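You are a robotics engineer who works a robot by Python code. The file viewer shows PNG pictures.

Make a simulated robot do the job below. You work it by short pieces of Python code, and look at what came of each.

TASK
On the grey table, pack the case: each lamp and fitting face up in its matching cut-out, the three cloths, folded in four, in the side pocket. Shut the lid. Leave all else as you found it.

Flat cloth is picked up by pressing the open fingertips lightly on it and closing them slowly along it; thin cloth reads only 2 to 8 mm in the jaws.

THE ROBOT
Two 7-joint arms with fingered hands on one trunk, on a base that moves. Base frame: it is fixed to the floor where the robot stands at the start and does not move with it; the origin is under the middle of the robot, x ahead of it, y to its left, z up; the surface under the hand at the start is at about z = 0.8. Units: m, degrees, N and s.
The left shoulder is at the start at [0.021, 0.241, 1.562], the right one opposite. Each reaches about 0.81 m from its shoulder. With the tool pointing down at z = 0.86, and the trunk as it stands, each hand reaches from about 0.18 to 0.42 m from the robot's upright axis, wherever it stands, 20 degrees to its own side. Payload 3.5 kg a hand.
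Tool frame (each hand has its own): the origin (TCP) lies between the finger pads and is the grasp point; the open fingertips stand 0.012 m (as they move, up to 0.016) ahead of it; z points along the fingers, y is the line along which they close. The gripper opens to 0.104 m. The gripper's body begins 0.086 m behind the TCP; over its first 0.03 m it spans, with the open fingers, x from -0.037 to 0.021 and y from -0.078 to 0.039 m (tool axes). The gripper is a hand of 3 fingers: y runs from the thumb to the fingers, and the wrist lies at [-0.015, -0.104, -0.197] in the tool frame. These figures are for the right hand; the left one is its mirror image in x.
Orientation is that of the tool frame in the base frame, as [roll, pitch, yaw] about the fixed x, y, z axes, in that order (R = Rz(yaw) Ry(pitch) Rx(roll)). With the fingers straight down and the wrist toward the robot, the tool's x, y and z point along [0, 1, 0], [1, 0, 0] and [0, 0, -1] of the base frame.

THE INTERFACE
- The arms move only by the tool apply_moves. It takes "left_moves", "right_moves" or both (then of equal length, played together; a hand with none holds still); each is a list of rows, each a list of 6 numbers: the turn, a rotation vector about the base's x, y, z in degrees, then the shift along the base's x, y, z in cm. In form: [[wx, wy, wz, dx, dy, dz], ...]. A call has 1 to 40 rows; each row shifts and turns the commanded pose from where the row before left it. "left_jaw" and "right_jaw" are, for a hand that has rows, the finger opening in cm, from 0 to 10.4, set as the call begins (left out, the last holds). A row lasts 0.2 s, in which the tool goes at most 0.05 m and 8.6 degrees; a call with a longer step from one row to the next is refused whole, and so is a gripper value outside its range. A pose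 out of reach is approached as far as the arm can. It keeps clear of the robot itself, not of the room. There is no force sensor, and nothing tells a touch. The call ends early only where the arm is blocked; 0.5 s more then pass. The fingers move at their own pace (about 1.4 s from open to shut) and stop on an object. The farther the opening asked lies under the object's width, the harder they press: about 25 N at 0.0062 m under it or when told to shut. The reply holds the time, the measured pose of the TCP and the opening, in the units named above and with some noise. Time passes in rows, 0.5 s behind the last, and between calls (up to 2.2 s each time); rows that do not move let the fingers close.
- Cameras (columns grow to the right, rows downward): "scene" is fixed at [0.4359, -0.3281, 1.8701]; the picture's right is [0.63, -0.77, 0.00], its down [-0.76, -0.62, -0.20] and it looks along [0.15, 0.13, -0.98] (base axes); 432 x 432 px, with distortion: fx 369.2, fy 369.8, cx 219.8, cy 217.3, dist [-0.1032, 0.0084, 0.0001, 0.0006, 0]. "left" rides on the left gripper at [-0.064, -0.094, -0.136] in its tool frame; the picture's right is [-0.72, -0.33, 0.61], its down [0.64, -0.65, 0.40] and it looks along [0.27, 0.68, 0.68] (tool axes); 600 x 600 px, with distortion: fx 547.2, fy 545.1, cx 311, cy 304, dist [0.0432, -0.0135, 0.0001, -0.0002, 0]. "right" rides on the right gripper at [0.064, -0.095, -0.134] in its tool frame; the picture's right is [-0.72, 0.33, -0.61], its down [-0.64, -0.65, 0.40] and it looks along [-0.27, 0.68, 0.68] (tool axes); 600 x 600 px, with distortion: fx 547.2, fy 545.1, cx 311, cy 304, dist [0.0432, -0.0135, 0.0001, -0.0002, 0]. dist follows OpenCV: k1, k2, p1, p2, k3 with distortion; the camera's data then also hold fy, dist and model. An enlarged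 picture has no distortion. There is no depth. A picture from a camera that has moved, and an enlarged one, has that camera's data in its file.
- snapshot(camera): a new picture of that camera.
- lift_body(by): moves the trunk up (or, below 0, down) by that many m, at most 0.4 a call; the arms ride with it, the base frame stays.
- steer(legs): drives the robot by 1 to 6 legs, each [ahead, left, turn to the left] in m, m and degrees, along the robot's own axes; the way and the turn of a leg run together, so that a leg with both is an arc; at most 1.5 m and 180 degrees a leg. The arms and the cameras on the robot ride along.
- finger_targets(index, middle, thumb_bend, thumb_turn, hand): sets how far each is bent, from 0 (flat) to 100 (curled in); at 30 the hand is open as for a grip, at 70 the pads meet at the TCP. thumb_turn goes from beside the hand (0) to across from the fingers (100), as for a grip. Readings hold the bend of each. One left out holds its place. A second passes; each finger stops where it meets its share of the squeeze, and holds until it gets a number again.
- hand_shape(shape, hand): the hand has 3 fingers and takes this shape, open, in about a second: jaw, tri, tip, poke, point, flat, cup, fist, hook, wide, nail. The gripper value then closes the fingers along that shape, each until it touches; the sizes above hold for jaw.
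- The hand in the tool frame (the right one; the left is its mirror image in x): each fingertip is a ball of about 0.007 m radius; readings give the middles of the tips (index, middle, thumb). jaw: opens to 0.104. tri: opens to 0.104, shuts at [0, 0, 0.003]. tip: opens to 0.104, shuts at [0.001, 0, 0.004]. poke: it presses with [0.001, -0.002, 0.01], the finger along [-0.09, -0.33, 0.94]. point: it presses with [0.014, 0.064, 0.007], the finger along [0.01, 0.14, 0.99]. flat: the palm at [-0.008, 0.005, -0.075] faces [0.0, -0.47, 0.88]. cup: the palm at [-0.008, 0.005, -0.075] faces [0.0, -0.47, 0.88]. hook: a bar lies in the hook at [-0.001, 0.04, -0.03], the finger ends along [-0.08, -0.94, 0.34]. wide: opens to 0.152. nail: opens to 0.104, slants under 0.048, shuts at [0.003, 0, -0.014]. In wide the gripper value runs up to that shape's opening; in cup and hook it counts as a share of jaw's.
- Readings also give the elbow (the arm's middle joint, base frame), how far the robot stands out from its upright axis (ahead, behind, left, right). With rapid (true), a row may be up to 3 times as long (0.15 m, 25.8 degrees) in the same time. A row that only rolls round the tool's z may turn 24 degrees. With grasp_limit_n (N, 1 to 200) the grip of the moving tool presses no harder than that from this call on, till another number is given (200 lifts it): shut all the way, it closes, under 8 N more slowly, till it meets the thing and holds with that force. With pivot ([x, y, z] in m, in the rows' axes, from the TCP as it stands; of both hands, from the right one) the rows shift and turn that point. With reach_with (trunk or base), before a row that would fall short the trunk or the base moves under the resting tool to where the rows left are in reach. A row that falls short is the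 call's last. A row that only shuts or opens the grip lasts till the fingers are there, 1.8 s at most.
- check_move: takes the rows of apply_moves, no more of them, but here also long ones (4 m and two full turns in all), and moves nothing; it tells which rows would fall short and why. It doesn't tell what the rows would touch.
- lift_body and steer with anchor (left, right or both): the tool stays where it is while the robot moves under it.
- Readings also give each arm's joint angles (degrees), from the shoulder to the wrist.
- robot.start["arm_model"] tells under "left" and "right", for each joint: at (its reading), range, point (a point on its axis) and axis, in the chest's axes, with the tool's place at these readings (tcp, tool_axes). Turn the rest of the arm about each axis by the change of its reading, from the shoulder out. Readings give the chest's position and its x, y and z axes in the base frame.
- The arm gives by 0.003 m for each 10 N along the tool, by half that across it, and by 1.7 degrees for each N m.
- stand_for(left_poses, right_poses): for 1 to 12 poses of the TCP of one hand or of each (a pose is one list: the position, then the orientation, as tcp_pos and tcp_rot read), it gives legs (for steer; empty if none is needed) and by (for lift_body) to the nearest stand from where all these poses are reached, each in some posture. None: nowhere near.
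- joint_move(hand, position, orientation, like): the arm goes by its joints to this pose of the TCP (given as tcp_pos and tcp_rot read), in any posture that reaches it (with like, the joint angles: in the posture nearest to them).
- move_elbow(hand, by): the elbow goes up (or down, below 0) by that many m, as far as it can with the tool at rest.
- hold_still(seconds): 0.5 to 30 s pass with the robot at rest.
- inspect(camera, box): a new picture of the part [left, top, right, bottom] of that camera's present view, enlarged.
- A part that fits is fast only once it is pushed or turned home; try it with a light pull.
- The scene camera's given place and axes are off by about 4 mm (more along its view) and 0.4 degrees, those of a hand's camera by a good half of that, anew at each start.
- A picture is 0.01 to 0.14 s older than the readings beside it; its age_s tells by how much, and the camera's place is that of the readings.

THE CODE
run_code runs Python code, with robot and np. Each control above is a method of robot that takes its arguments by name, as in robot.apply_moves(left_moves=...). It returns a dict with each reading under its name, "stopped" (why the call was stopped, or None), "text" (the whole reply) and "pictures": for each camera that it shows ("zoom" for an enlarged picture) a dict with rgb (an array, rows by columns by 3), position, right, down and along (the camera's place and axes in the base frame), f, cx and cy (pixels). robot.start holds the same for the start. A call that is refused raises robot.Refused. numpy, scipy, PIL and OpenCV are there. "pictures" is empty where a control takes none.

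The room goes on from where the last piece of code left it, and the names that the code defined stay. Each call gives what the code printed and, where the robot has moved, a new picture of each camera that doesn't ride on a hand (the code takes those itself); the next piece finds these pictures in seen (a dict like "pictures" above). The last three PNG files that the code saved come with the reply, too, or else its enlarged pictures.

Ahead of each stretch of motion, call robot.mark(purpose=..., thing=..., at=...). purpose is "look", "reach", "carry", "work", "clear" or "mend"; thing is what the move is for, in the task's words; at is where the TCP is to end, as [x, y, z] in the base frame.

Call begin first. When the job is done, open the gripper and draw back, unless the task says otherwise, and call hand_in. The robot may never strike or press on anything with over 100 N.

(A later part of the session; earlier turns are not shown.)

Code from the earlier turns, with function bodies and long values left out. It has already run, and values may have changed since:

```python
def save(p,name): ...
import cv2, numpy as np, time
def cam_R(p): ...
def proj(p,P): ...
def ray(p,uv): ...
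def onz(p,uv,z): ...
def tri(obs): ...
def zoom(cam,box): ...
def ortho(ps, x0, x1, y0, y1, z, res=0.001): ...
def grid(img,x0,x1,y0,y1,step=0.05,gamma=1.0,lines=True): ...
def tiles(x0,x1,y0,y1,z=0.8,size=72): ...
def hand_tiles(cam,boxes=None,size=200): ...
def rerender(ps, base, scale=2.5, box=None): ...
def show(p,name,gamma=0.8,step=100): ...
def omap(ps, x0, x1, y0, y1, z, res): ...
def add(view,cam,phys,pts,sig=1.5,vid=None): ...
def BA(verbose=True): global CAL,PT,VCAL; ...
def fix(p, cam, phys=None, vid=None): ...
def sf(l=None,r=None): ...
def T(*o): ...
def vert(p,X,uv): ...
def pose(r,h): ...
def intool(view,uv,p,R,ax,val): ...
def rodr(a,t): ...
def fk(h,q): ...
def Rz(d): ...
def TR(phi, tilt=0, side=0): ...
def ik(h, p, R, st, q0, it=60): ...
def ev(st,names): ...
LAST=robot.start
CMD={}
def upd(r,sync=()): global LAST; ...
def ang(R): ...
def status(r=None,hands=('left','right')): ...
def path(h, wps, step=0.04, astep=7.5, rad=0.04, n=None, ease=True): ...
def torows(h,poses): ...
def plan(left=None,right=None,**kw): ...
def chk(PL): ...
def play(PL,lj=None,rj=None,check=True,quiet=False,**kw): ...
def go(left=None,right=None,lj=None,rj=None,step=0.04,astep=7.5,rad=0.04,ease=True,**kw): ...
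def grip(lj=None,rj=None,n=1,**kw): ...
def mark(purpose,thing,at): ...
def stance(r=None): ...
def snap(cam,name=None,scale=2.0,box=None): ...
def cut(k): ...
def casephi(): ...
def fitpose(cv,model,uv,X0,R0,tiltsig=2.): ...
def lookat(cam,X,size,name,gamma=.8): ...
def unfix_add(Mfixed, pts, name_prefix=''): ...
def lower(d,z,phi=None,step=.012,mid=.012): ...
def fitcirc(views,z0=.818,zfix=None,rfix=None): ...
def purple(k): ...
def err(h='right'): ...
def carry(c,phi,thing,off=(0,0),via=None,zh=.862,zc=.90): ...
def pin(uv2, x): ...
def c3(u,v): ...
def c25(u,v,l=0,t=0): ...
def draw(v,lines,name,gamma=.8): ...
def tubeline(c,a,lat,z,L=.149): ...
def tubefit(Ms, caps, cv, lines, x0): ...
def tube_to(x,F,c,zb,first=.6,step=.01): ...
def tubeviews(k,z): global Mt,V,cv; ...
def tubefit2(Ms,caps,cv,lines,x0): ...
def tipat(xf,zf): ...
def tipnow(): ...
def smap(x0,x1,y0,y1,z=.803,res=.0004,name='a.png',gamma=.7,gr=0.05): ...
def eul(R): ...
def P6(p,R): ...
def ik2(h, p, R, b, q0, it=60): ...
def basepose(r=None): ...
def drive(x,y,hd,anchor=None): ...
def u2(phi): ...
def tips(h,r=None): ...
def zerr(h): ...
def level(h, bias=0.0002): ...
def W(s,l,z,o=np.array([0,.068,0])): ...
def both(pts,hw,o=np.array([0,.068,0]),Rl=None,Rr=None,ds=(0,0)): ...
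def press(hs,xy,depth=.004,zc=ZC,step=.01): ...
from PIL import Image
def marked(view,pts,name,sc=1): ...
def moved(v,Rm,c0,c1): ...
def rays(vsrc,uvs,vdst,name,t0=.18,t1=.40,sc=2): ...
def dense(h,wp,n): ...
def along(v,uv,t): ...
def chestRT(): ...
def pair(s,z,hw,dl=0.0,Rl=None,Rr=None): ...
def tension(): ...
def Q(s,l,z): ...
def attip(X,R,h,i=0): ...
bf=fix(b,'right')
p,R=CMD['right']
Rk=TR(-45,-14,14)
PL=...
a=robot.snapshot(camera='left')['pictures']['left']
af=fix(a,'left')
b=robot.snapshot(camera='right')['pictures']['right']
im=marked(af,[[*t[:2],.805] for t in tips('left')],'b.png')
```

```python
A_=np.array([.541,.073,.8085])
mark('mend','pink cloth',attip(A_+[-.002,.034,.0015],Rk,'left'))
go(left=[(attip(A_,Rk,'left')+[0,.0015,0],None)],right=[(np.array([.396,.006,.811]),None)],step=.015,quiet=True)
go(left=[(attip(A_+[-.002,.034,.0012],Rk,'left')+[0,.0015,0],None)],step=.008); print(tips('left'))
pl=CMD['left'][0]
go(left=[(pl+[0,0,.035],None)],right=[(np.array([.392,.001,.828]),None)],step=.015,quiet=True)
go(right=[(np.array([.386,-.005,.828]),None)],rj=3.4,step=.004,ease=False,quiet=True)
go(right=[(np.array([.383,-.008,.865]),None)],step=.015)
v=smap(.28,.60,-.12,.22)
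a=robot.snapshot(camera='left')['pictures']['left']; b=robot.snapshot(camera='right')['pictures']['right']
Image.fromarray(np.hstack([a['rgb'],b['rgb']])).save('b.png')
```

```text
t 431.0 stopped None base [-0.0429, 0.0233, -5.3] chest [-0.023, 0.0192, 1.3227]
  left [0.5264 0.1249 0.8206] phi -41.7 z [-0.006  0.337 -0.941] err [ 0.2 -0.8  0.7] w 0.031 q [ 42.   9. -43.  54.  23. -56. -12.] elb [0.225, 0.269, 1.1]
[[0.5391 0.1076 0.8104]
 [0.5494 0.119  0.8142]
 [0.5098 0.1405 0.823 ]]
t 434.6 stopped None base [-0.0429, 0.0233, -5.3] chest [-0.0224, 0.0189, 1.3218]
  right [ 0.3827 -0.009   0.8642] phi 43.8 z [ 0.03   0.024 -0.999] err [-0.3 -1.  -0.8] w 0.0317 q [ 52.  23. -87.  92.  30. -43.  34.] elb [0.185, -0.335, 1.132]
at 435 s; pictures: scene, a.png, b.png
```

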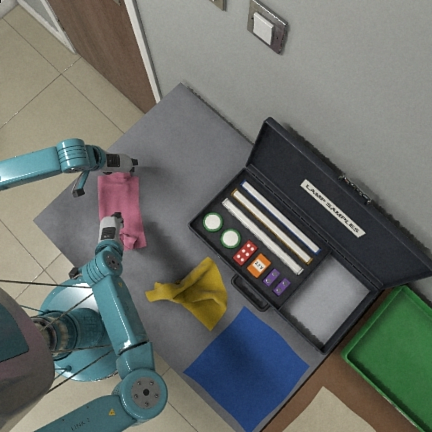

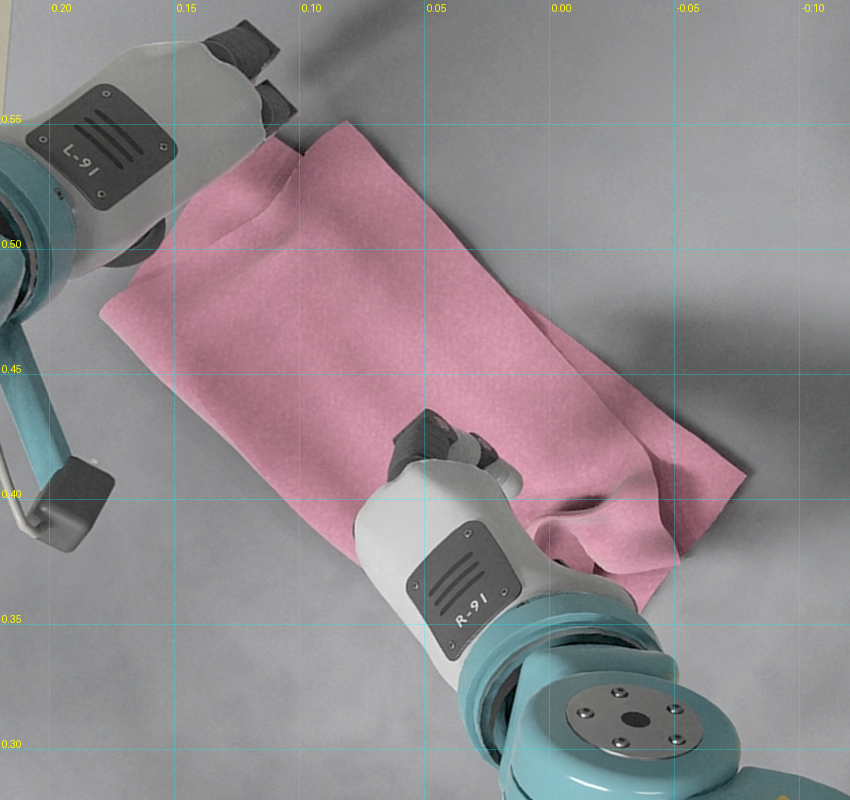

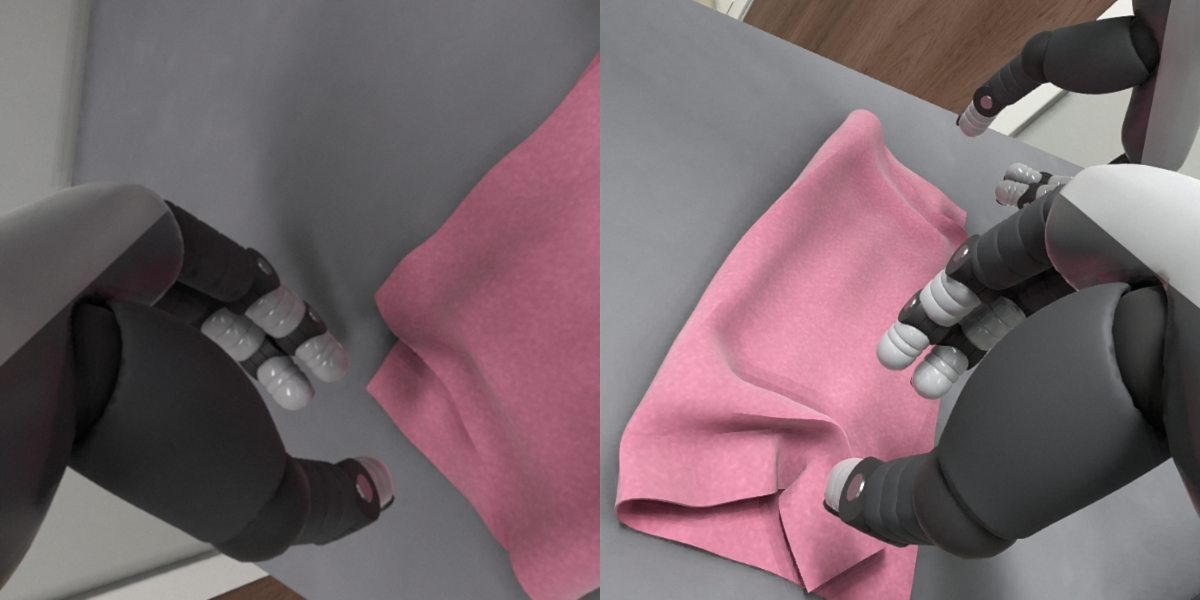

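```python
bf=fix(b,'right'); print(onz(bf,(17,515),.807),onz(bf,(40,440),.807),onz(bf,(208,590),.81))
Rpin=TR(-50,26); Rs=TR(115,-12,-12); print((Rs@np.array(LAST['right_fingertips']).T).T.round(4))
Pin=np.array([.343,.022,.812]); A_=np.array([.381,-.037,.8098])
PL=plan(left=[(np.array([.44,.10,.88]),TR(-48,8,5)),(Pin+[0,0,.035],Rpin)],right=[(np.array([.385,-.05,.87]),TR(85,-5,-5)),(attip(A_+[0,0,.03],Rs,'right'),Rs)],step=.03,astep=7,rad=.02); print(chk(PL))
mark('mend','pink cloth',attip(A_,Rs,'right')); play(PL,lj=0)
print(tips('left'),tips('right'))
a=robot.snapshot(camera='left')['pictures']['left']; af=fix(a,'left'); b=robot.snapshot(camera='right')['pictures']['right']; bf=fix(b,'right')
i1=marked(af,[[*t[:2],.805] for t in tips('left')],'b.png'); i2=marked(bf,[[*t[:2],.807] for t in tips('right')],'b.png')
Image.fromarray(np.hstack([np.array(i1),np.array(i2)])).save('b.png')
```

```text
[ 0.3211 -0.0126  0.807 ] [0.3304 0.008  0.807 ] [ 0.3731 -0.0526  0.81  ]
[[-0.0137  0.0187 -0.0096]
 [ 0.0025  0.0259 -0.0068]
 [ 0.0097 -0.0223  0.0021]]
every row is in reach
left fingertips at the last pose, as now bent (base frame): [[0.353, 0.001, 0.853], [0.366, 0.011, 0.853], [0.331, 0.036, 0.834]]
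right fingertips at the last pose, as now bent (base frame): [[0.381, -0.037, 0.838], [0.396, -0.03, 0.842], [0.405, -0.079, 0.851]]
t 437.5 stopped None base [-0.0429, 0.0233, -5.3] chest [-0.0225, 0.0188, 1.3226]
  left [0.3431 0.0203 0.8472] phi -49.9 z [ 0.285 -0.333 -0.899] err [ 0.1 -1.7  0.2] w 0.0 q [  1.  23. -39. 100.  28. -21. -13.] elb [0.0391, 0.356, 1.036]
  right [ 0.3942 -0.0558  0.8487] phi 112.4 z [ 0.272 -0.103 -0.957] err [-0.5 -0.1 -0.7] w 0.0317 q [  68.   18. -103.   73.   94.  -43.  -75.] elb [0.233, -0.314, 1.191]
[[0.3401 0.0123 0.8445]
 [0.3529 0.0259 0.8449]
 [0.3414 0.0237 0.8426]] [[ 0.3805 -0.0371  0.8391]
 [ 0.3967 -0.0299  0.8419]
 [ 0.4038 -0.0781  0.8508]]
at 438 s; pictures: scene, b.png
```

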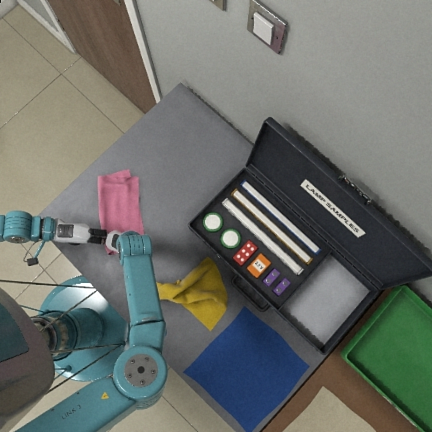

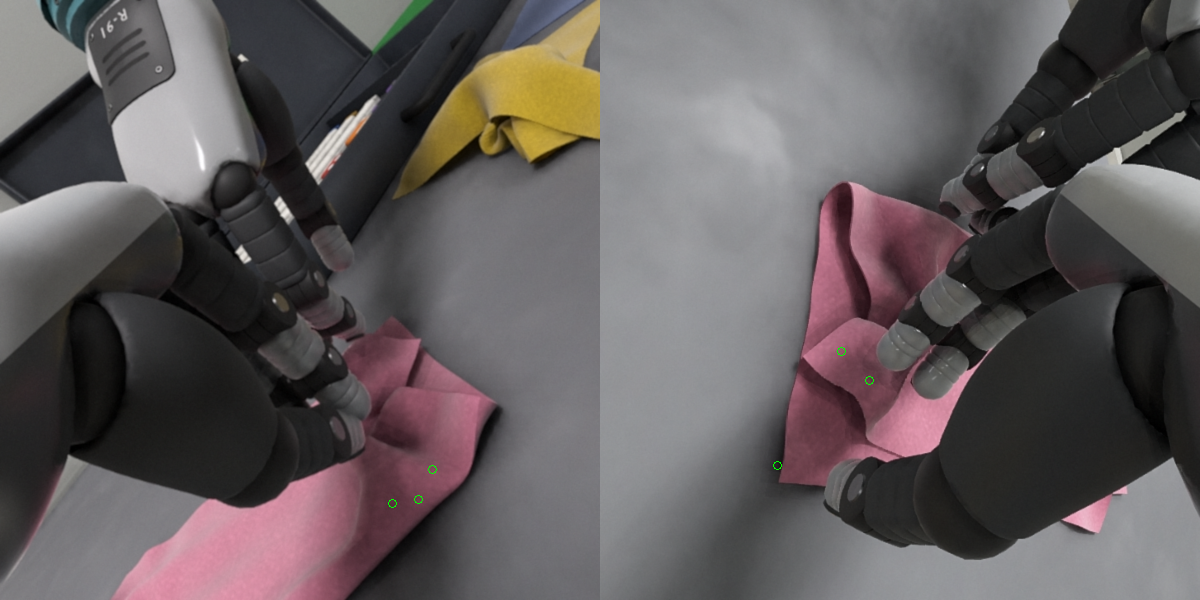

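```python
go(left=[(np.array([.346,.016,.8115]),None)],right=[(attip(A_+[0,0,-.0005],Rs,'right'),None)],step=.012,quiet=True)
print(tips('left'),tips('right'))
go(right=[(attip(A_+[.030,-.022,0],Rs,'right'),None)],step=.008)
a=robot.snapshot(camera='left')['pictures']['left']; b=robot.snapshot(camera='right')['pictures']['right']
Image.fromarray(np.hstack([a['rgb'],b['rgb']])).save('b.png')
v=smap(.28,.60,-.12,.22)
```

```text
[[0.344  0.008  0.8114]
 [0.3561 0.0195 0.8113]
 [0.3457 0.0183 0.8094]] [[ 0.3807 -0.037   0.8092]
 [ 0.397  -0.0299  0.812 ]
 [ 0.404  -0.0781  0.8208]]
t 441.3 stopped None base [-0.0429, 0.0233, -5.3] chest [-0.023, 0.0192, 1.3225]
  right [ 0.4242 -0.0772  0.8188] phi 112.3 z [ 0.271 -0.1   -0.957] err [-0.5  0.5 -0.6] w 0.033 q [ 64.  14. -99.  56. 102. -46. -91.] elb [0.229, -0.292, 1.171]
at 441 s; pictures: scene, b.png, a.png
```

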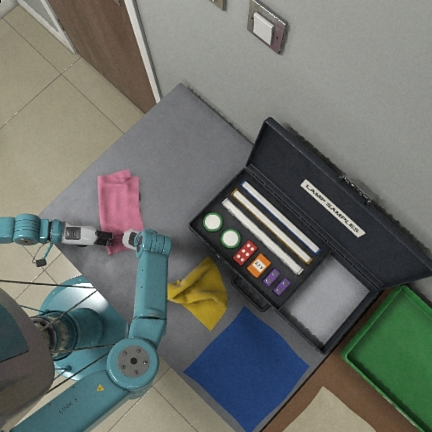

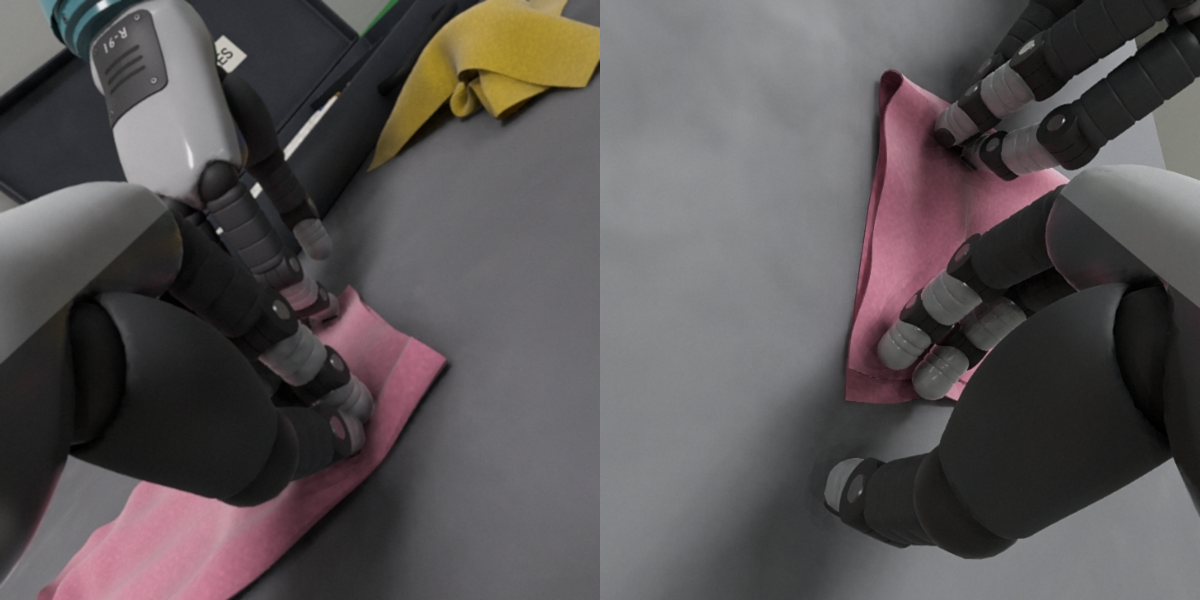

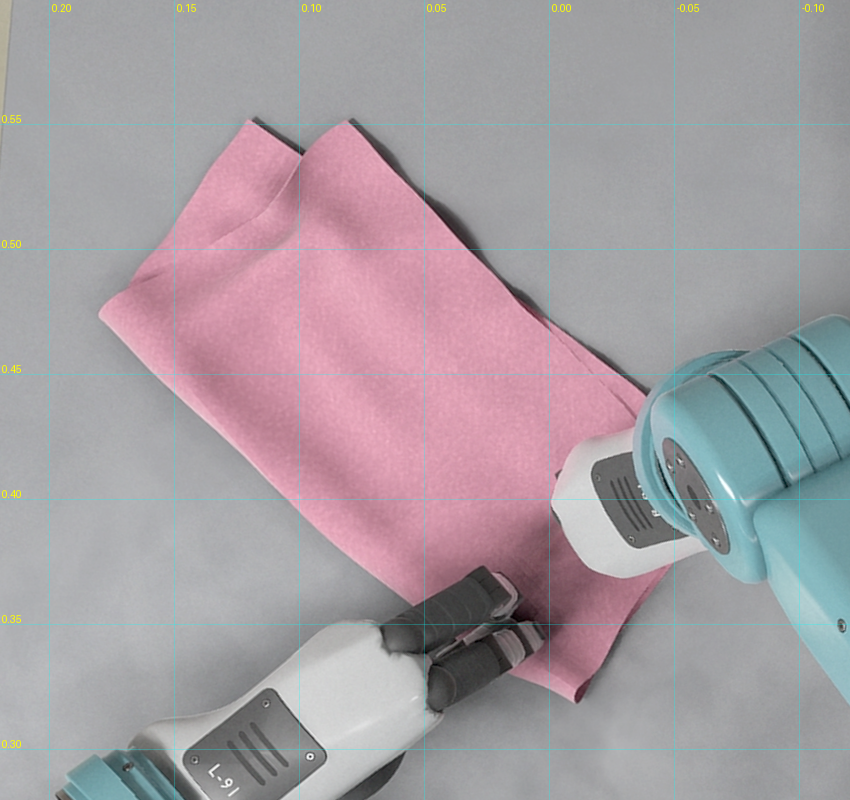

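```python
Rc0=np.array([.4275,-.033,.8088]); M0=np.array([.364,-.0455,0]); Lc0=CMD['left'][0].copy()
M1=np.array([.188,-.04,0]); dth=-52.
def slide(k):
    th=dth*(1-(1-k)**1.5); M=M0+(M1-M0)*k; Rl=TR(-50-32*k,26); Rr=TR(115-17*k,-12,-12)
    return (M+Rz(th)@(Lc0-M0),Rl),(attip(M+Rz(th)@(Rc0-M0),Rr,'right'),Rr)
ks=np.linspace(0,1,9)[1:]
pr=CMD['right'][0]
go(right=[(pr+[0,0,.016],None),(attip(Rc0+[0,0,.016],Rs,'right'),None),(attip(Rc0,Rs,'right'),None)],step=.015,rad=.008,quiet=True)
PL=dict(left=dense('left',[slide(k)[0] for k in ks],16),right=dense('right',[slide(k)[1] for k in ks],16)); print(chk(PL)); print(slide(1)[0][0],slide(1)[1][0])
for bx,by in ((-.25,.04),(-.25,.12),(-.30,.10)):
  for cz in (1.3225,1.252):
    for tl in (55,65,75):
        q,e,m,pts=ik2('right',[.203,-.04,.797],TR(-4,tl),(bx,by,-5.3,cz),np.array([0,20,-40,80,0,20,40.])); print(bx,by,cz,tl,round(e,3),round(m),q.round(),pts[3].round(2))
```

```text
every row is in reach
left fingertips at the last pose, as now bent (base frame): [[0.219, 0.007, 0.809], [0.236, 0.01, 0.809], [0.226, 0.015, 0.808]]
right fingertips at the last pose, as now bent (base frame): [[0.237, -0.082, 0.808], [0.254, -0.079, 0.811], [0.247, -0.128, 0.82]]
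[0.2254 0.012  0.8115] [ 0.244  -0.1029  0.8187]
-0.25 0.04 1.3225 55 0.0 10 [  6. -13. -21.  40.  26.  52. -29.] [-0.18 -0.13  1.03]
-0.25 0.04 1.3225 65 0.015 0 [ 22. -18.  -1.   2.   2.  80. -18.] [-0.1  -0.12  1.06]
-0.25 0.04 1.3225 75 0.044 7 [  9. -16.  -7.  27.   1.  73. -17.] [-0.17 -0.12  1.04]
-0.25 0.04 1.252 55 0.0 12 [ -6. -11. -22.  74.  32.  34. -43.] [-0.25 -0.13  0.96]
-0.25 0.04 1.252 65 0.0 14 [ -0.  -9. -26.  60.  27.  52. -34.] [-0.22 -0.15  0.95]
-0.25 0.04 1.252 75 0.0 12 [  9. -11. -26.  38.  21.  73. -25.] [-0.17 -0.14  0.96]
-0.25 0.12 1.3225 55 0.0 16 [  1.  -7. -11.  52.  13.  43. -17.] [-0.21 -0.08  1.02]
-0.25 0.12 1.3225 65 0.0 14 [ 15.  -9.  -7.  18.   6.  72. -11.] [-0.14 -0.08  1.04]
-0.25 0.12 1.3225 75 0.033 14 [11. -9. -3. 26. -0. 76. -9.] [-0.16 -0.08  1.03]
-0.25 0.12 1.252 55 0.0 14 [-10.  -9.  -9.  81.  12.  26. -21.] [-0.26 -0.07  0.96]
-0.25 0.12 1.252 65 0.0 18 [ -5.  -5. -14.  68.  14.  45. -19.] [-0.24 -0.09  0.95]
-0.25 0.12 1.252 75 0.0 18 [  3.  -5. -16.  50.  12.  65. -16.] [-0.2  -0.09  0.95]
-0.3 0.1 1.3225 55 0.0 12 [ 14. -11.  -9.  34.  13.  48. -18.] [-0.2  -0.09  1.04]
-0.3 0.1 1.3225 65 0.022 11 [ 16. -12.  -1.  26.   0.  61. -12.] [-0.18 -0.09  1.04]
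-0.3 0.1 1.3225 75 0.052 12 [ 17. -11.  -1.  21.  -1.  74. -12.] [-0.18 -0.09  1.04]
-0.3 0.1 1.252 55 0.0 12 [ -0. -11. -10.  71.  17.  27. -27.] [-0.26 -0.08  0.95]
-0.3 0.1 1.252 65 0.0 16 [  5.  -7. -16.  57.  17.  46. -22.] [-0.24 -0.1   0.95]
-0.3 0.1 1.252 75 0.0 14 [ 16.  -9. -15.  32.  12.  70. -16.] [-0.18 -0.1   0.96]
at 443 s; pictures: scene
```

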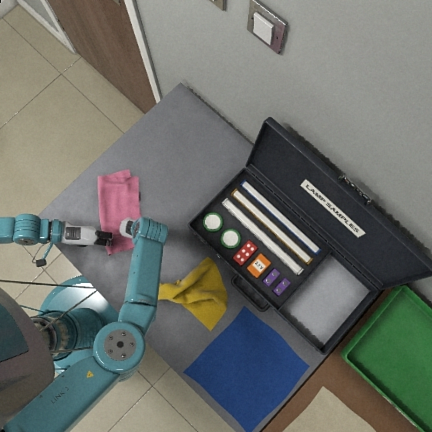

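```python
M1=np.array([.191,-.04,0]); dth=-58.
PL=dict(left=dense('left',[slide(k)[0] for k in ks],18),right=dense('right',[slide(k)[1] for k in ks],18)); print(chk(PL))
mark('carry','pink cloth',slide(1)[1][0]); play(PL)
v=smap(.14,.52,-.18,.18)
a=robot.snapshot(camera='left')['pictures']['left']; b=robot.snapshot(camera='right')['pictures']['right']
Image.fromarray(np.hstack([a['rgb'],b['rgb']])).save('b.png')
```

```text
every row is in reach
left fingertips at the last pose, as now bent (base frame): [[0.228, 0.002, 0.809], [0.244, 0.006, 0.809], [0.235, 0.011, 0.808]]
right fingertips at the last pose, as now bent (base frame): [[0.236, -0.087, 0.808], [0.252, -0.084, 0.811], [0.245, -0.133, 0.82]]
t 446.8 stopped None base [-0.0429, 0.0233, -5.3] chest [-0.0227, 0.0191, 1.3227]
  left [0.2353 0.0064 0.8132] phi -82.1 z [ 0.065 -0.432 -0.9  ] err [ 1.7 -1.5  1.7] w 0.0 q [  40.   38. -100.   95.   48.    5.  -11.] elb [0.181, 0.406, 1.114]
  right [ 0.2448 -0.1072  0.8198] phi 95.4 z [ 0.233 -0.171 -0.957] err [2.5 0.6 1.1] w 0.0326 q [  56.   40. -107.  109.   43.  -38.  -20.] elb [0.155, -0.41, 1.165]
at 447 s; pictures: scene, a.png, b.png
```

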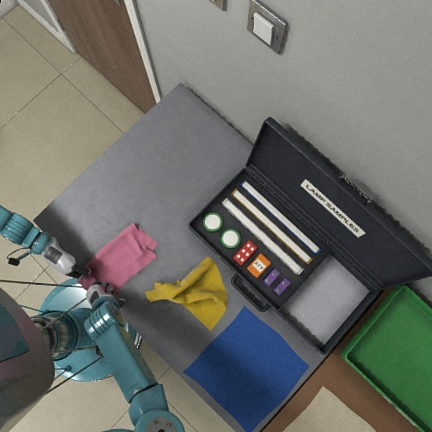

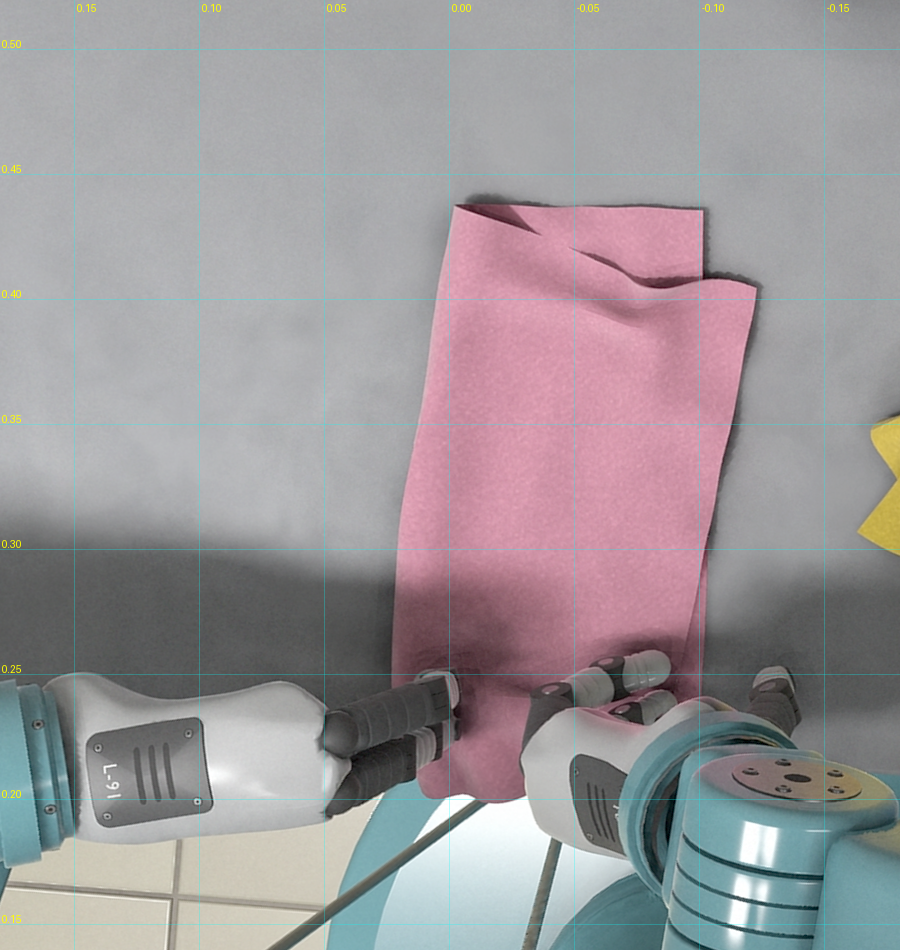

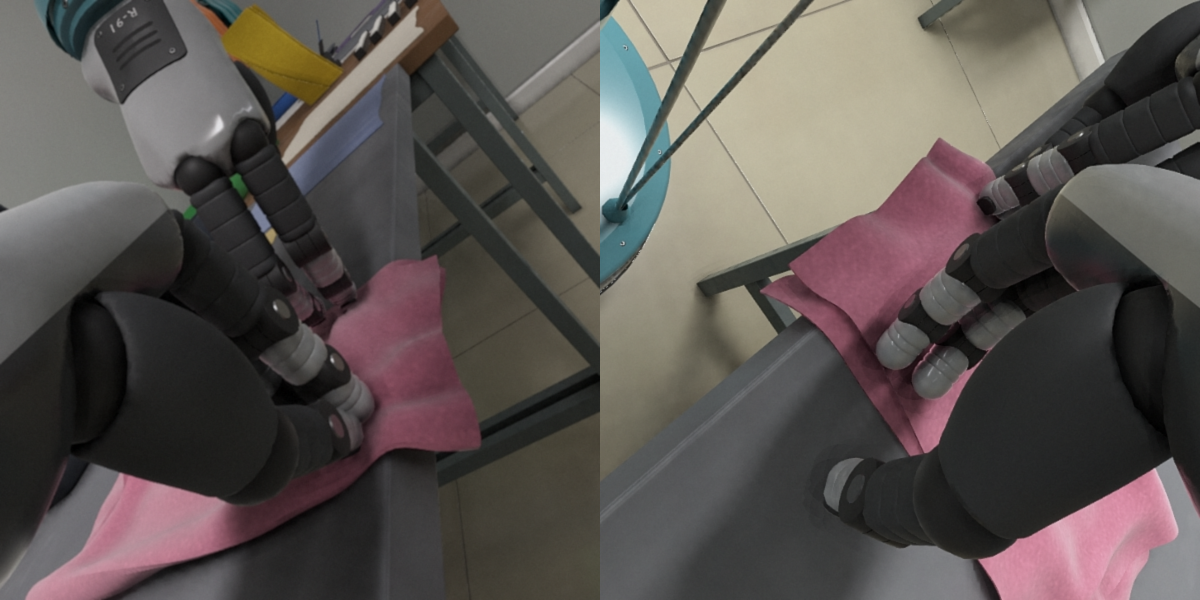

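```python
af=fix(a,'left'); bf=fix(b,'right')
print('fold',T((af,(481,447)),(bf,(341,137))))
print('T',T((af,(437,255)),(bf,(161,291))), T((af,(444,268)),(bf,(161,291))), 'J',T((af,(444,268)),(bf,(190,263))),T((af,(437,255)),(bf,(190,263))))
print('mid',T((af,(443,332)),(bf,(277,209))))
for uv in [(10,515),(100,432),(205,320)]: print(onz(bf,uv,.8015))
for uv in [(440,580),(416,200)]: print(onz(af,uv,.8015),onz(af,uv,.78))
Image.fromarray(a['rgb'][200:600,300:600]).resize((750,1000),Image.BICUBIC).save('a.png')
```

```text
fold (array([0.2008, 0.0208, 0.7865]), array([1.2, 1.2]))
T (array([ 0.1971, -0.1007,  0.7888]), array([0.2, 0.2])) (array([ 0.1984, -0.0976,  0.7827]), array([0.1, 0.1])) J (array([ 0.1962, -0.0855,  0.7884]), array([0.2, 0.2])) (array([ 0.1951, -0.0889,  0.794 ]), array([0.1, 0.1]))
mid (array([ 0.2034, -0.0391,  0.789 ]), array([0.2, 0.2]))
[ 0.2105 -0.1738  0.8015]
[ 0.2118 -0.1469  0.8015]
[ 0.2104 -0.1015  0.8015]
[0.2119 0.0649 0.8015] [0.2261 0.0475 0.78  ]
[ 0.1944 -0.1472  0.8015] [ 0.2044 -0.2138  0.78  ]
at 447 s; pictures: a.png
```

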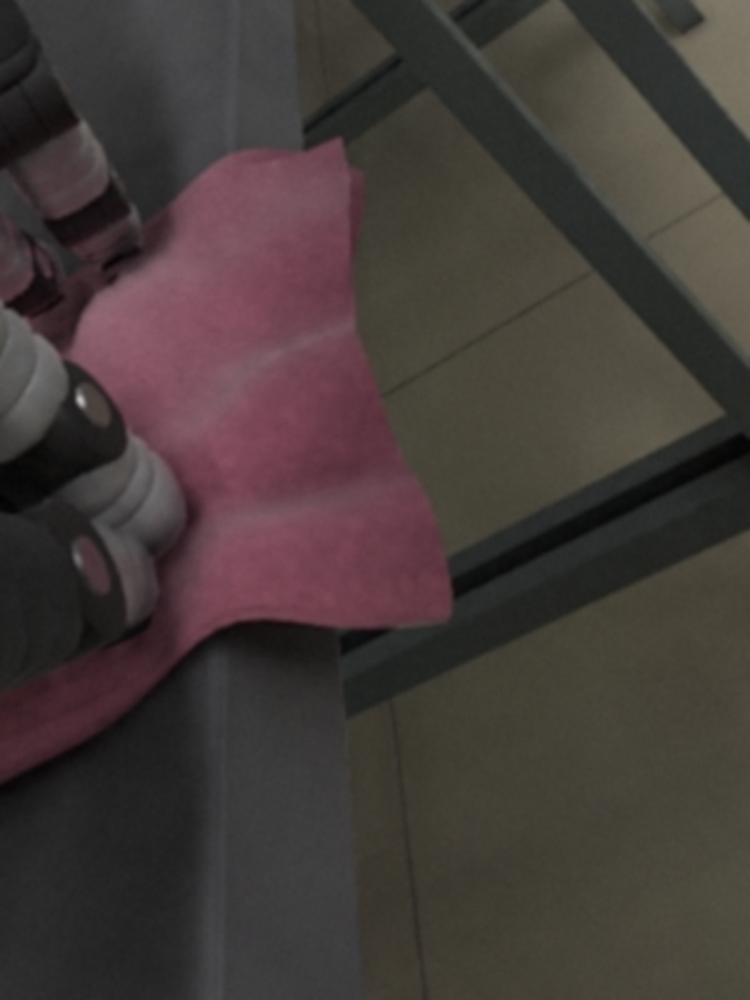

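```python
for tl in (55,65):
    Rg=TR(-4,tl); print(tl,sf(None,[P6(np.array([.17,-.037,.80]),Rg),P6(np.array([.222,-.04,.798]),Rg),P6(np.array([.30,-.045,1.07]),TR(-4,0))]))
for bx,by in ((.0,-.30),(.04,-.30),(.04,-.38)):
  for cz in (1.3225,1.252):
    out=[]; q=np.array([50,10,-55,60,20,-60,30.])
    for p_ in ([.52,-.573,1.07],[.71,-.59,1.04],[.69,-.587,.865],[.53,-.574,.865],[.53,-.574,.83]):
        q,e,m,pts=ik2('right',p_,TR(-4.5),(bx,by,-5.3,cz),q); out.append((float(round(e,3)),round(m),int(q[3])))
    print(bx,by,cz,out)
```

```text
legs: [[-0.075, 0.075, 0.0]]
by: -0.1
55 None
legs: [[-0.075, 0.075, 0.0]]
by: -0.1
65 None
0.0 -0.3 1.3225 [(0.0, 32, 104), (0.015, 0, 2), (0.062, 5, 6), (0.348, 0, 97), (0.334, 0, 89)]
0.0 -0.3 1.252 [(0.0, 27, 108), (0.0, 26, 28), (0.004, 6, 8), (1.207, 0, 2), (1.146, 0, 2)]
0.04 -0.3 1.3225 [(0.0, 29, 114), (0.0, 42, 46), (0.007, 14, 15), (0.0, 54, 90), (0.0, 60, 83)]
0.04 -0.3 1.252 [(0.0, 25, 118), (0.0, 47, 57), (0.0, 45, 50), (0.0, 40, 104), (0.0, 45, 99)]
0.04 -0.38 1.3225 [(0.0, 24, 114), (0.0, 35, 48), (0.004, 6, 8), (1.313, 0, 2), (1.141, 0, 2)]
0.04 -0.38 1.252 [(0.0, 22, 118), (0.0, 41, 58), (0.0, 39, 51), (0.0, 40, 103), (0.0, 45, 99)]
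at 447 s; pictures: scene
```

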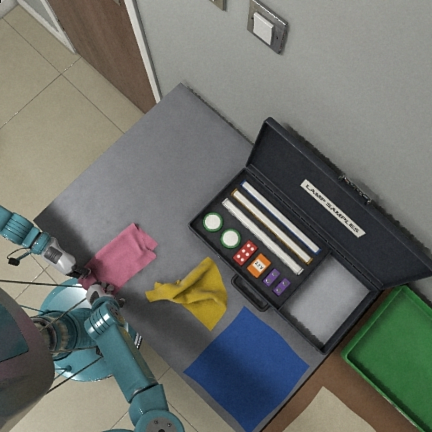

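```python
pl=CMD['left'][0]; pr=CMD['right'][0]
mark('reach','pink cloth',[.208,-.04,.807])
PL=plan(left=[(pl+[0,.002,.04],None),(np.array([.33,.16,.98]),TR(-50,10)),(np.array([.38,.30,1.04]),TR(-20,5))],right=[(pr+[0,0,.04],None),(np.array([.32,-.15,.95]),TR(65,5)),(np.array([.37,-.20,1.0]),TR(25,15))],step=.04,astep=7.5,rad=.03); print(chk(PL)); play(PL,rj=3.6,lj=3)
drive(-.19,.125,-5.3)
r=upd(robot.lift_body(by=-.07),('left','right')); status()
Rg=TR(-4,60); Pre=np.array([.165,-.036,.812])
PL=plan(right=[(np.array([.19,-.05,.89]),TR(3,42)),(Pre,Rg)],step=.03,astep=7); print(chk(PL))
b=robot.snapshot(camera='right')['pictures']['right']; Image.fromarray(b['rgb']).save('b.png')
```

```text
every row is in reach
left fingertips at the last pose, as now bent (base frame): [[0.38, 0.292, 1.036], [0.386, 0.309, 1.036], [0.377, 0.301, 1.038]]
right fingertips at the last pose, as now bent (base frame): [[0.39, -0.184, 1.001], [0.397, -0.2, 1.001], [0.349, -0.21, 0.99]]
t 450.1 stopped None base [-0.0429, 0.0233, -5.3] chest [-0.0226, 0.0191, 1.3227]
  left [0.3807 0.2997 1.0401] phi -20.2 z [ 0.077 -0.032 -0.996] err [ 0.7 -0.3  0.1] w 0.0278 q [ 22.  85. -37. 132.  45. -46.  45.] elb [0.081, 0.551, 1.286]
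  right [ 0.3702 -0.2005  0.9995] phi 25.0 z [ 0.234  0.111 -0.966] err [ 0.2 -0.5 -0.5] w 0.0352 q [ 46.  64. -71. 127.  22. -41.  51.] elb [0.065, -0.492, 1.215]
t 452.1 stopped None base [-0.1881, 0.1274, -5.3] chest [-0.1693, 0.1247, 1.3226]
  left [0.2344 0.404  1.0399] phi -20.4 z [ 0.078 -0.031 -0.996] err [0. 0. 0.] w 0.0278 q [ 22.  85. -37. 132.  45. -46.  45.] elb [-0.065, 0.657, 1.285]
  right [ 0.2233 -0.0955  0.9986] phi 25.0 z [ 0.234  0.111 -0.966] err [0. 0. 0.] w 0.0352 q [ 46.  64. -71. 126.  22. -41.  51.] elb [-0.083, -0.386, 1.215]
base [-0.19   0.127 -5.212  1.323]
t 453.6 stopped None base [-0.1884, 0.1276, -5.3] chest [-0.1563, 0.124, 1.2534]
  left [0.2339 0.4045 0.9709] phi -20.4 z [ 0.079 -0.031 -0.996] err [0. 0. 0.] w 0.0278 q [ 15.  88. -31. 135.  42. -44.  49.] elb [-0.058, 0.659, 1.23]
  right [ 0.2225 -0.0949  0.9295] phi 25.0 z [ 0.236  0.11  -0.965] err [0. 0. 0.] w 0.0352 q [ 26.  60. -46. 129.  26. -46.  37.] elb [-0.103, -0.374, 1.1]
every row is in reach
right fingertips at the last pose, as now bent (base frame): [[0.181, -0.031, 0.831], [0.18, -0.048, 0.831], [0.155, -0.035, 0.788]]
at 454 s; pictures: scene, b.png
```

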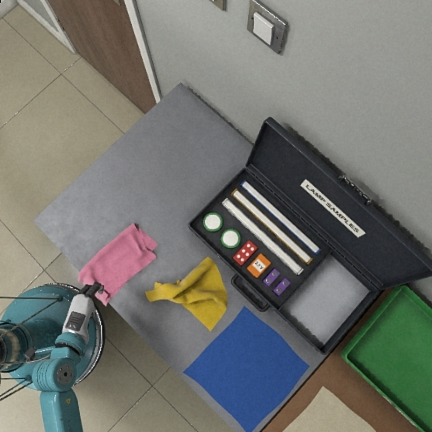

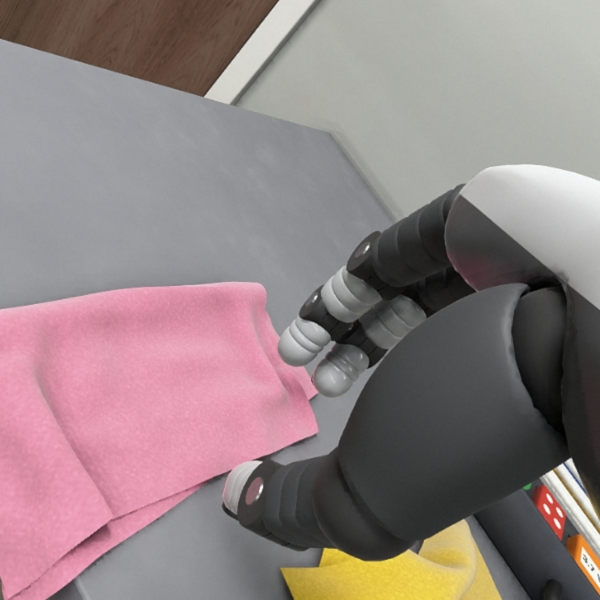

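```python
play(PL)
b=robot.inspect(camera='right',box=[0,100,500,600])['pictures']['zoom']; bf=fix(b,'right'); 
marked(bf,[[.2008,.0208,.7865],[.2034,-.0391,.789],[.1971,-.1007,.7888],[.2215,-.04,.8015],[.226,.02,.8015]],'b.png')
v=smap(.14,.46,-.16,.08); print(tips('right'))
```

```text
t 455.9 stopped None base [-0.1884, 0.1276, -5.3] chest [-0.1557, 0.1239, 1.2529]
  right [ 0.1648 -0.0355  0.8112] phi -4.1 z [ 0.865 -0.062 -0.498] err [-0.2  0.5 -0.8] w 0.0352 q [ -13.   19.  -43.   90. -121.  -55.  129.] elb [-0.238, -0.19, 0.968]
[[ 0.1813 -0.031   0.8306]
 [ 0.1799 -0.0478  0.8304]
 [ 0.1542 -0.0349  0.787 ]]
at 456 s; pictures: scene, b.png, a.png
```

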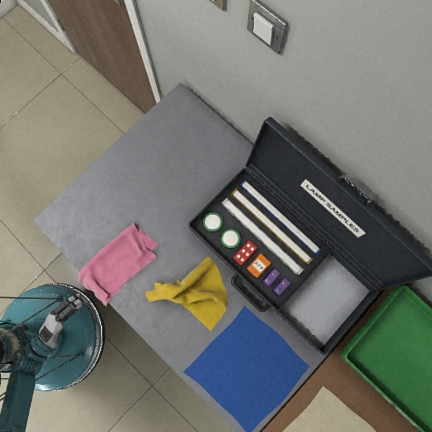

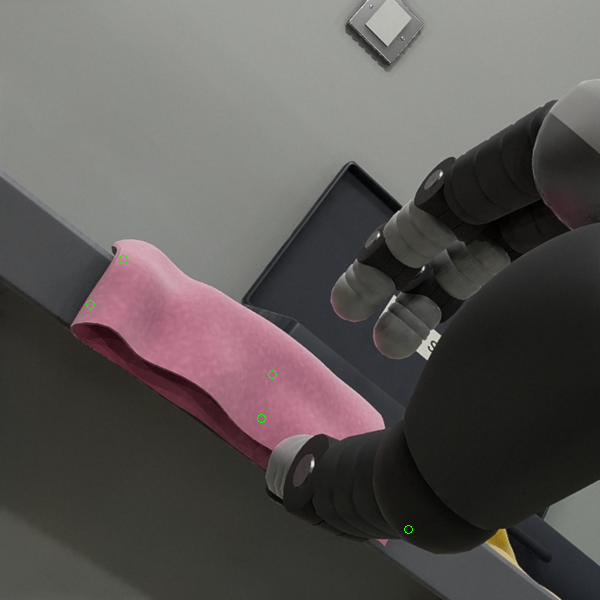

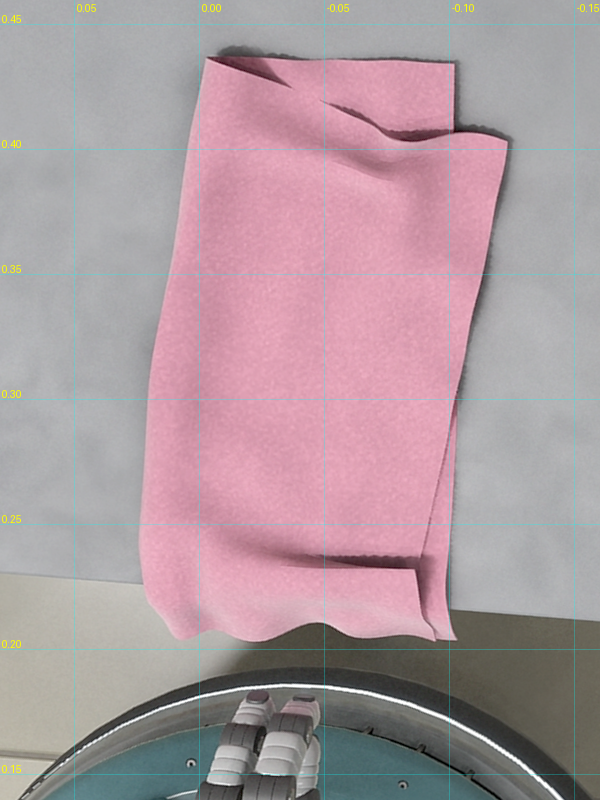

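```python
go(right=[(np.array([.185,-.037,.797]),None)],rj=5.4,step=.015,quiet=True)
th=tips('right')[2]-pose(LAST,'right')[0]; print(th)
Tt=np.array([.2125,-.039,.7645])
go(right=[(Tt-th,None)],step=.012); print(tips('right'))
b1=robot.snapshot(camera='right')['pictures']['right']
go(right=[(Tt+[0,0,.028]-th,None)],step=.008); print(tips('right'))
b2=robot.snapshot(camera='right')['pictures']['right']
Image.fromarray(np.hstack([b1['rgb'],b2['rgb']])).save('b.png')
v=smap(.14,.30,-.14,.06)
```

```text
[-0.015   0.0018 -0.0312]
t 458.2 stopped None base [-0.1884, 0.1276, -5.3] chest [-0.1558, 0.1239, 1.253]
  right [ 0.2274 -0.0406  0.7952] phi -4.1 z [ 0.863 -0.062 -0.502] err [-0.1  0.2 -0.5] w 0.0525 q [  -3.   16.  -43.   80. -118.  -52.  132.] elb [-0.186, -0.178, 0.956]
[[ 0.2486 -0.0357  0.8225]
 [ 0.2472 -0.0535  0.823 ]
 [ 0.2124 -0.0388  0.764 ]]
t 459.5 stopped None base [-0.1884, 0.1276, -5.3] chest [-0.1555, 0.1239, 1.2521]
  right [ 0.2271 -0.041   0.8224] phi -4.1 z [ 0.862 -0.062 -0.503] err [-0.4 -0.2 -1.3] w 0.0541 q [  -6.   16.  -40.   89. -116.  -48.  127.] elb [-0.202, -0.182, 0.958]
[[ 0.2483 -0.0361  0.8496]
 [ 0.2469 -0.0539  0.8502]
 [ 0.2116 -0.0401  0.7901]]
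at 460 s; pictures: scene, b.png, a.png
```

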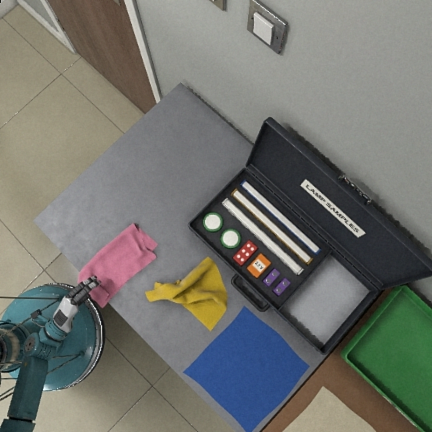

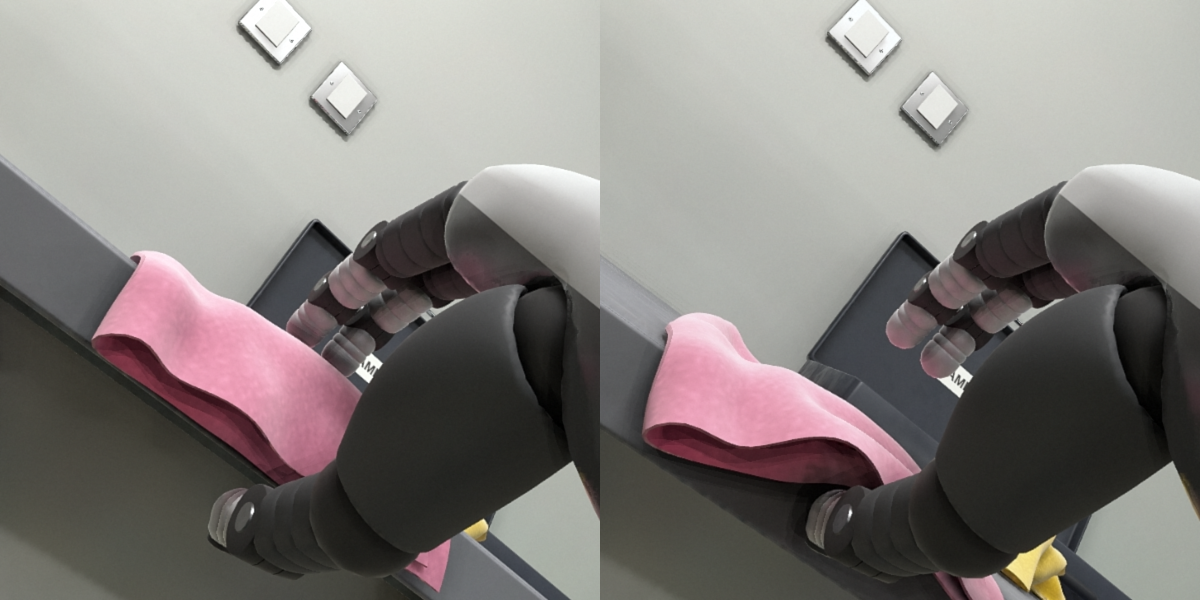

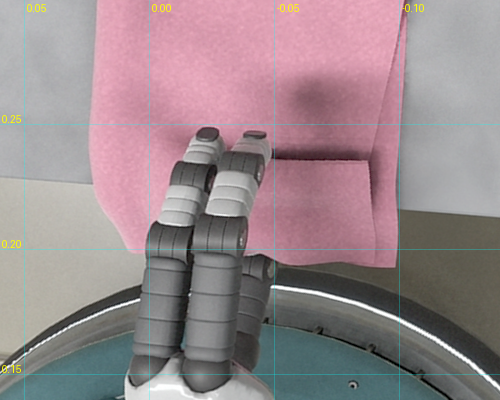

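```python
p0=CMD['right'][0].copy(); p1=np.array([.2115,-.040,.810])
play(dict(right=[(p0+(p1-p0)*k,Rg) for k in (.35,.7,1,1,1)]),rj=0,grasp_limit_n=12,check=False)
b1=robot.snapshot(camera='right')['pictures']['right']
go(right=[(p1+[.01,0,.05],TR(-4,50))],step=.015)
b2=robot.snapshot(camera='right')['pictures']['right']
Image.fromarray(np.hstack([b1['rgb'],b2['rgb']])).save('b.png')
for tl in (0,15,30):
    print(tl,chk(plan(right=[(np.array([.27,-.05,.97]),TR(-4,(50+tl)/2)),(np.array([.33,-.06,1.07]),TR(-4,tl))],step=.03)))
```

```text
t 461.0 stopped None base [-0.1884, 0.1276, -5.3] chest [-0.1557, 0.1239, 1.2523]
  right [ 0.2114 -0.04    0.8094] phi -4.1 z [ 0.863 -0.062 -0.502] err [-0.1  0.  -0.6] w 0.0272 q [  -7.   17.  -41.   86. -118.  -51.  129.] elb [-0.207, -0.183, 0.959]
t 463.1 stopped None base [-0.1884, 0.1276, -5.3] chest [-0.1555, 0.1239, 1.2521]
  right [ 0.2217 -0.0404  0.859 ] phi -4.3 z [ 0.763 -0.052 -0.644] err [ 0.2 -0.4 -1. ] w 0.0019 q [-15.  12. -29. 108. -94. -30.  96.] elb [-0.243, -0.161, 0.963]
0 every row is in reach
right fingertips at the last pose, as now bent (base frame): [[0.327, -0.057, 1.068], [0.324, -0.07, 1.068], [0.313, -0.059, 1.068]]
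15 every row is in reach
right fingertips at the last pose, as now bent (base frame): [[0.328, -0.057, 1.067], [0.325, -0.07, 1.067], [0.314, -0.059, 1.063]]
30 every row is in reach
right fingertips at the last pose, as now bent (base frame): [[0.329, -0.057, 1.067], [0.326, -0.07, 1.066], [0.316, -0.059, 1.06]]
at 463 s; pictures: scene, b.png
```

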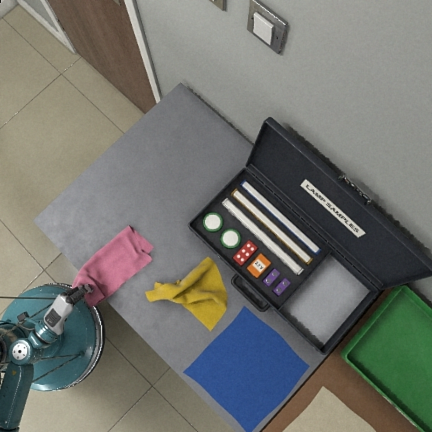

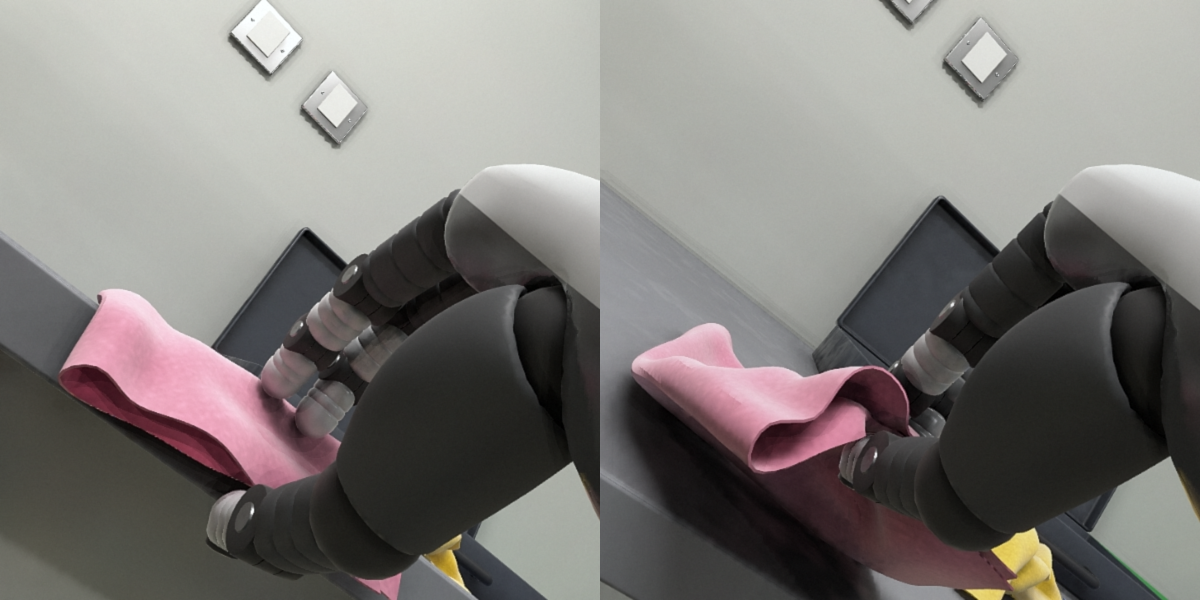

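```python
mark('carry','pink cloth',[.33,-.06,1.08])
go(right=[(np.array([.29,-.05,.97]),TR(-4,25)),(np.array([.34,-.06,1.08]),TR(-4,0))],step=.03)
b2=robot.snapshot(camera='right')['pictures']['right']; a=robot.snapshot(camera='left')['pictures']['left']
Image.fromarray(np.hstack([a['rgb'],b2['rgb']])).save('b.png')
z=lookat('scene',np.array([.34,-.06,.98]),110,'a.png')
```

```text
t 465.8 stopped None base [-0.1884, 0.1276, -5.3] chest [-0.156, 0.1239, 1.253]
  right [ 0.3399 -0.06    1.0795] phi -3.8 z [ 0.002 -0.002 -1.   ] err [-0.1  0.  -0.5] w 0.0019 q [  55.   13.  -28.  106.   19. -110.   32.] elb [0.08, -0.193, 1.08]
at 467 s; pictures: scene, b.png, a.png
```

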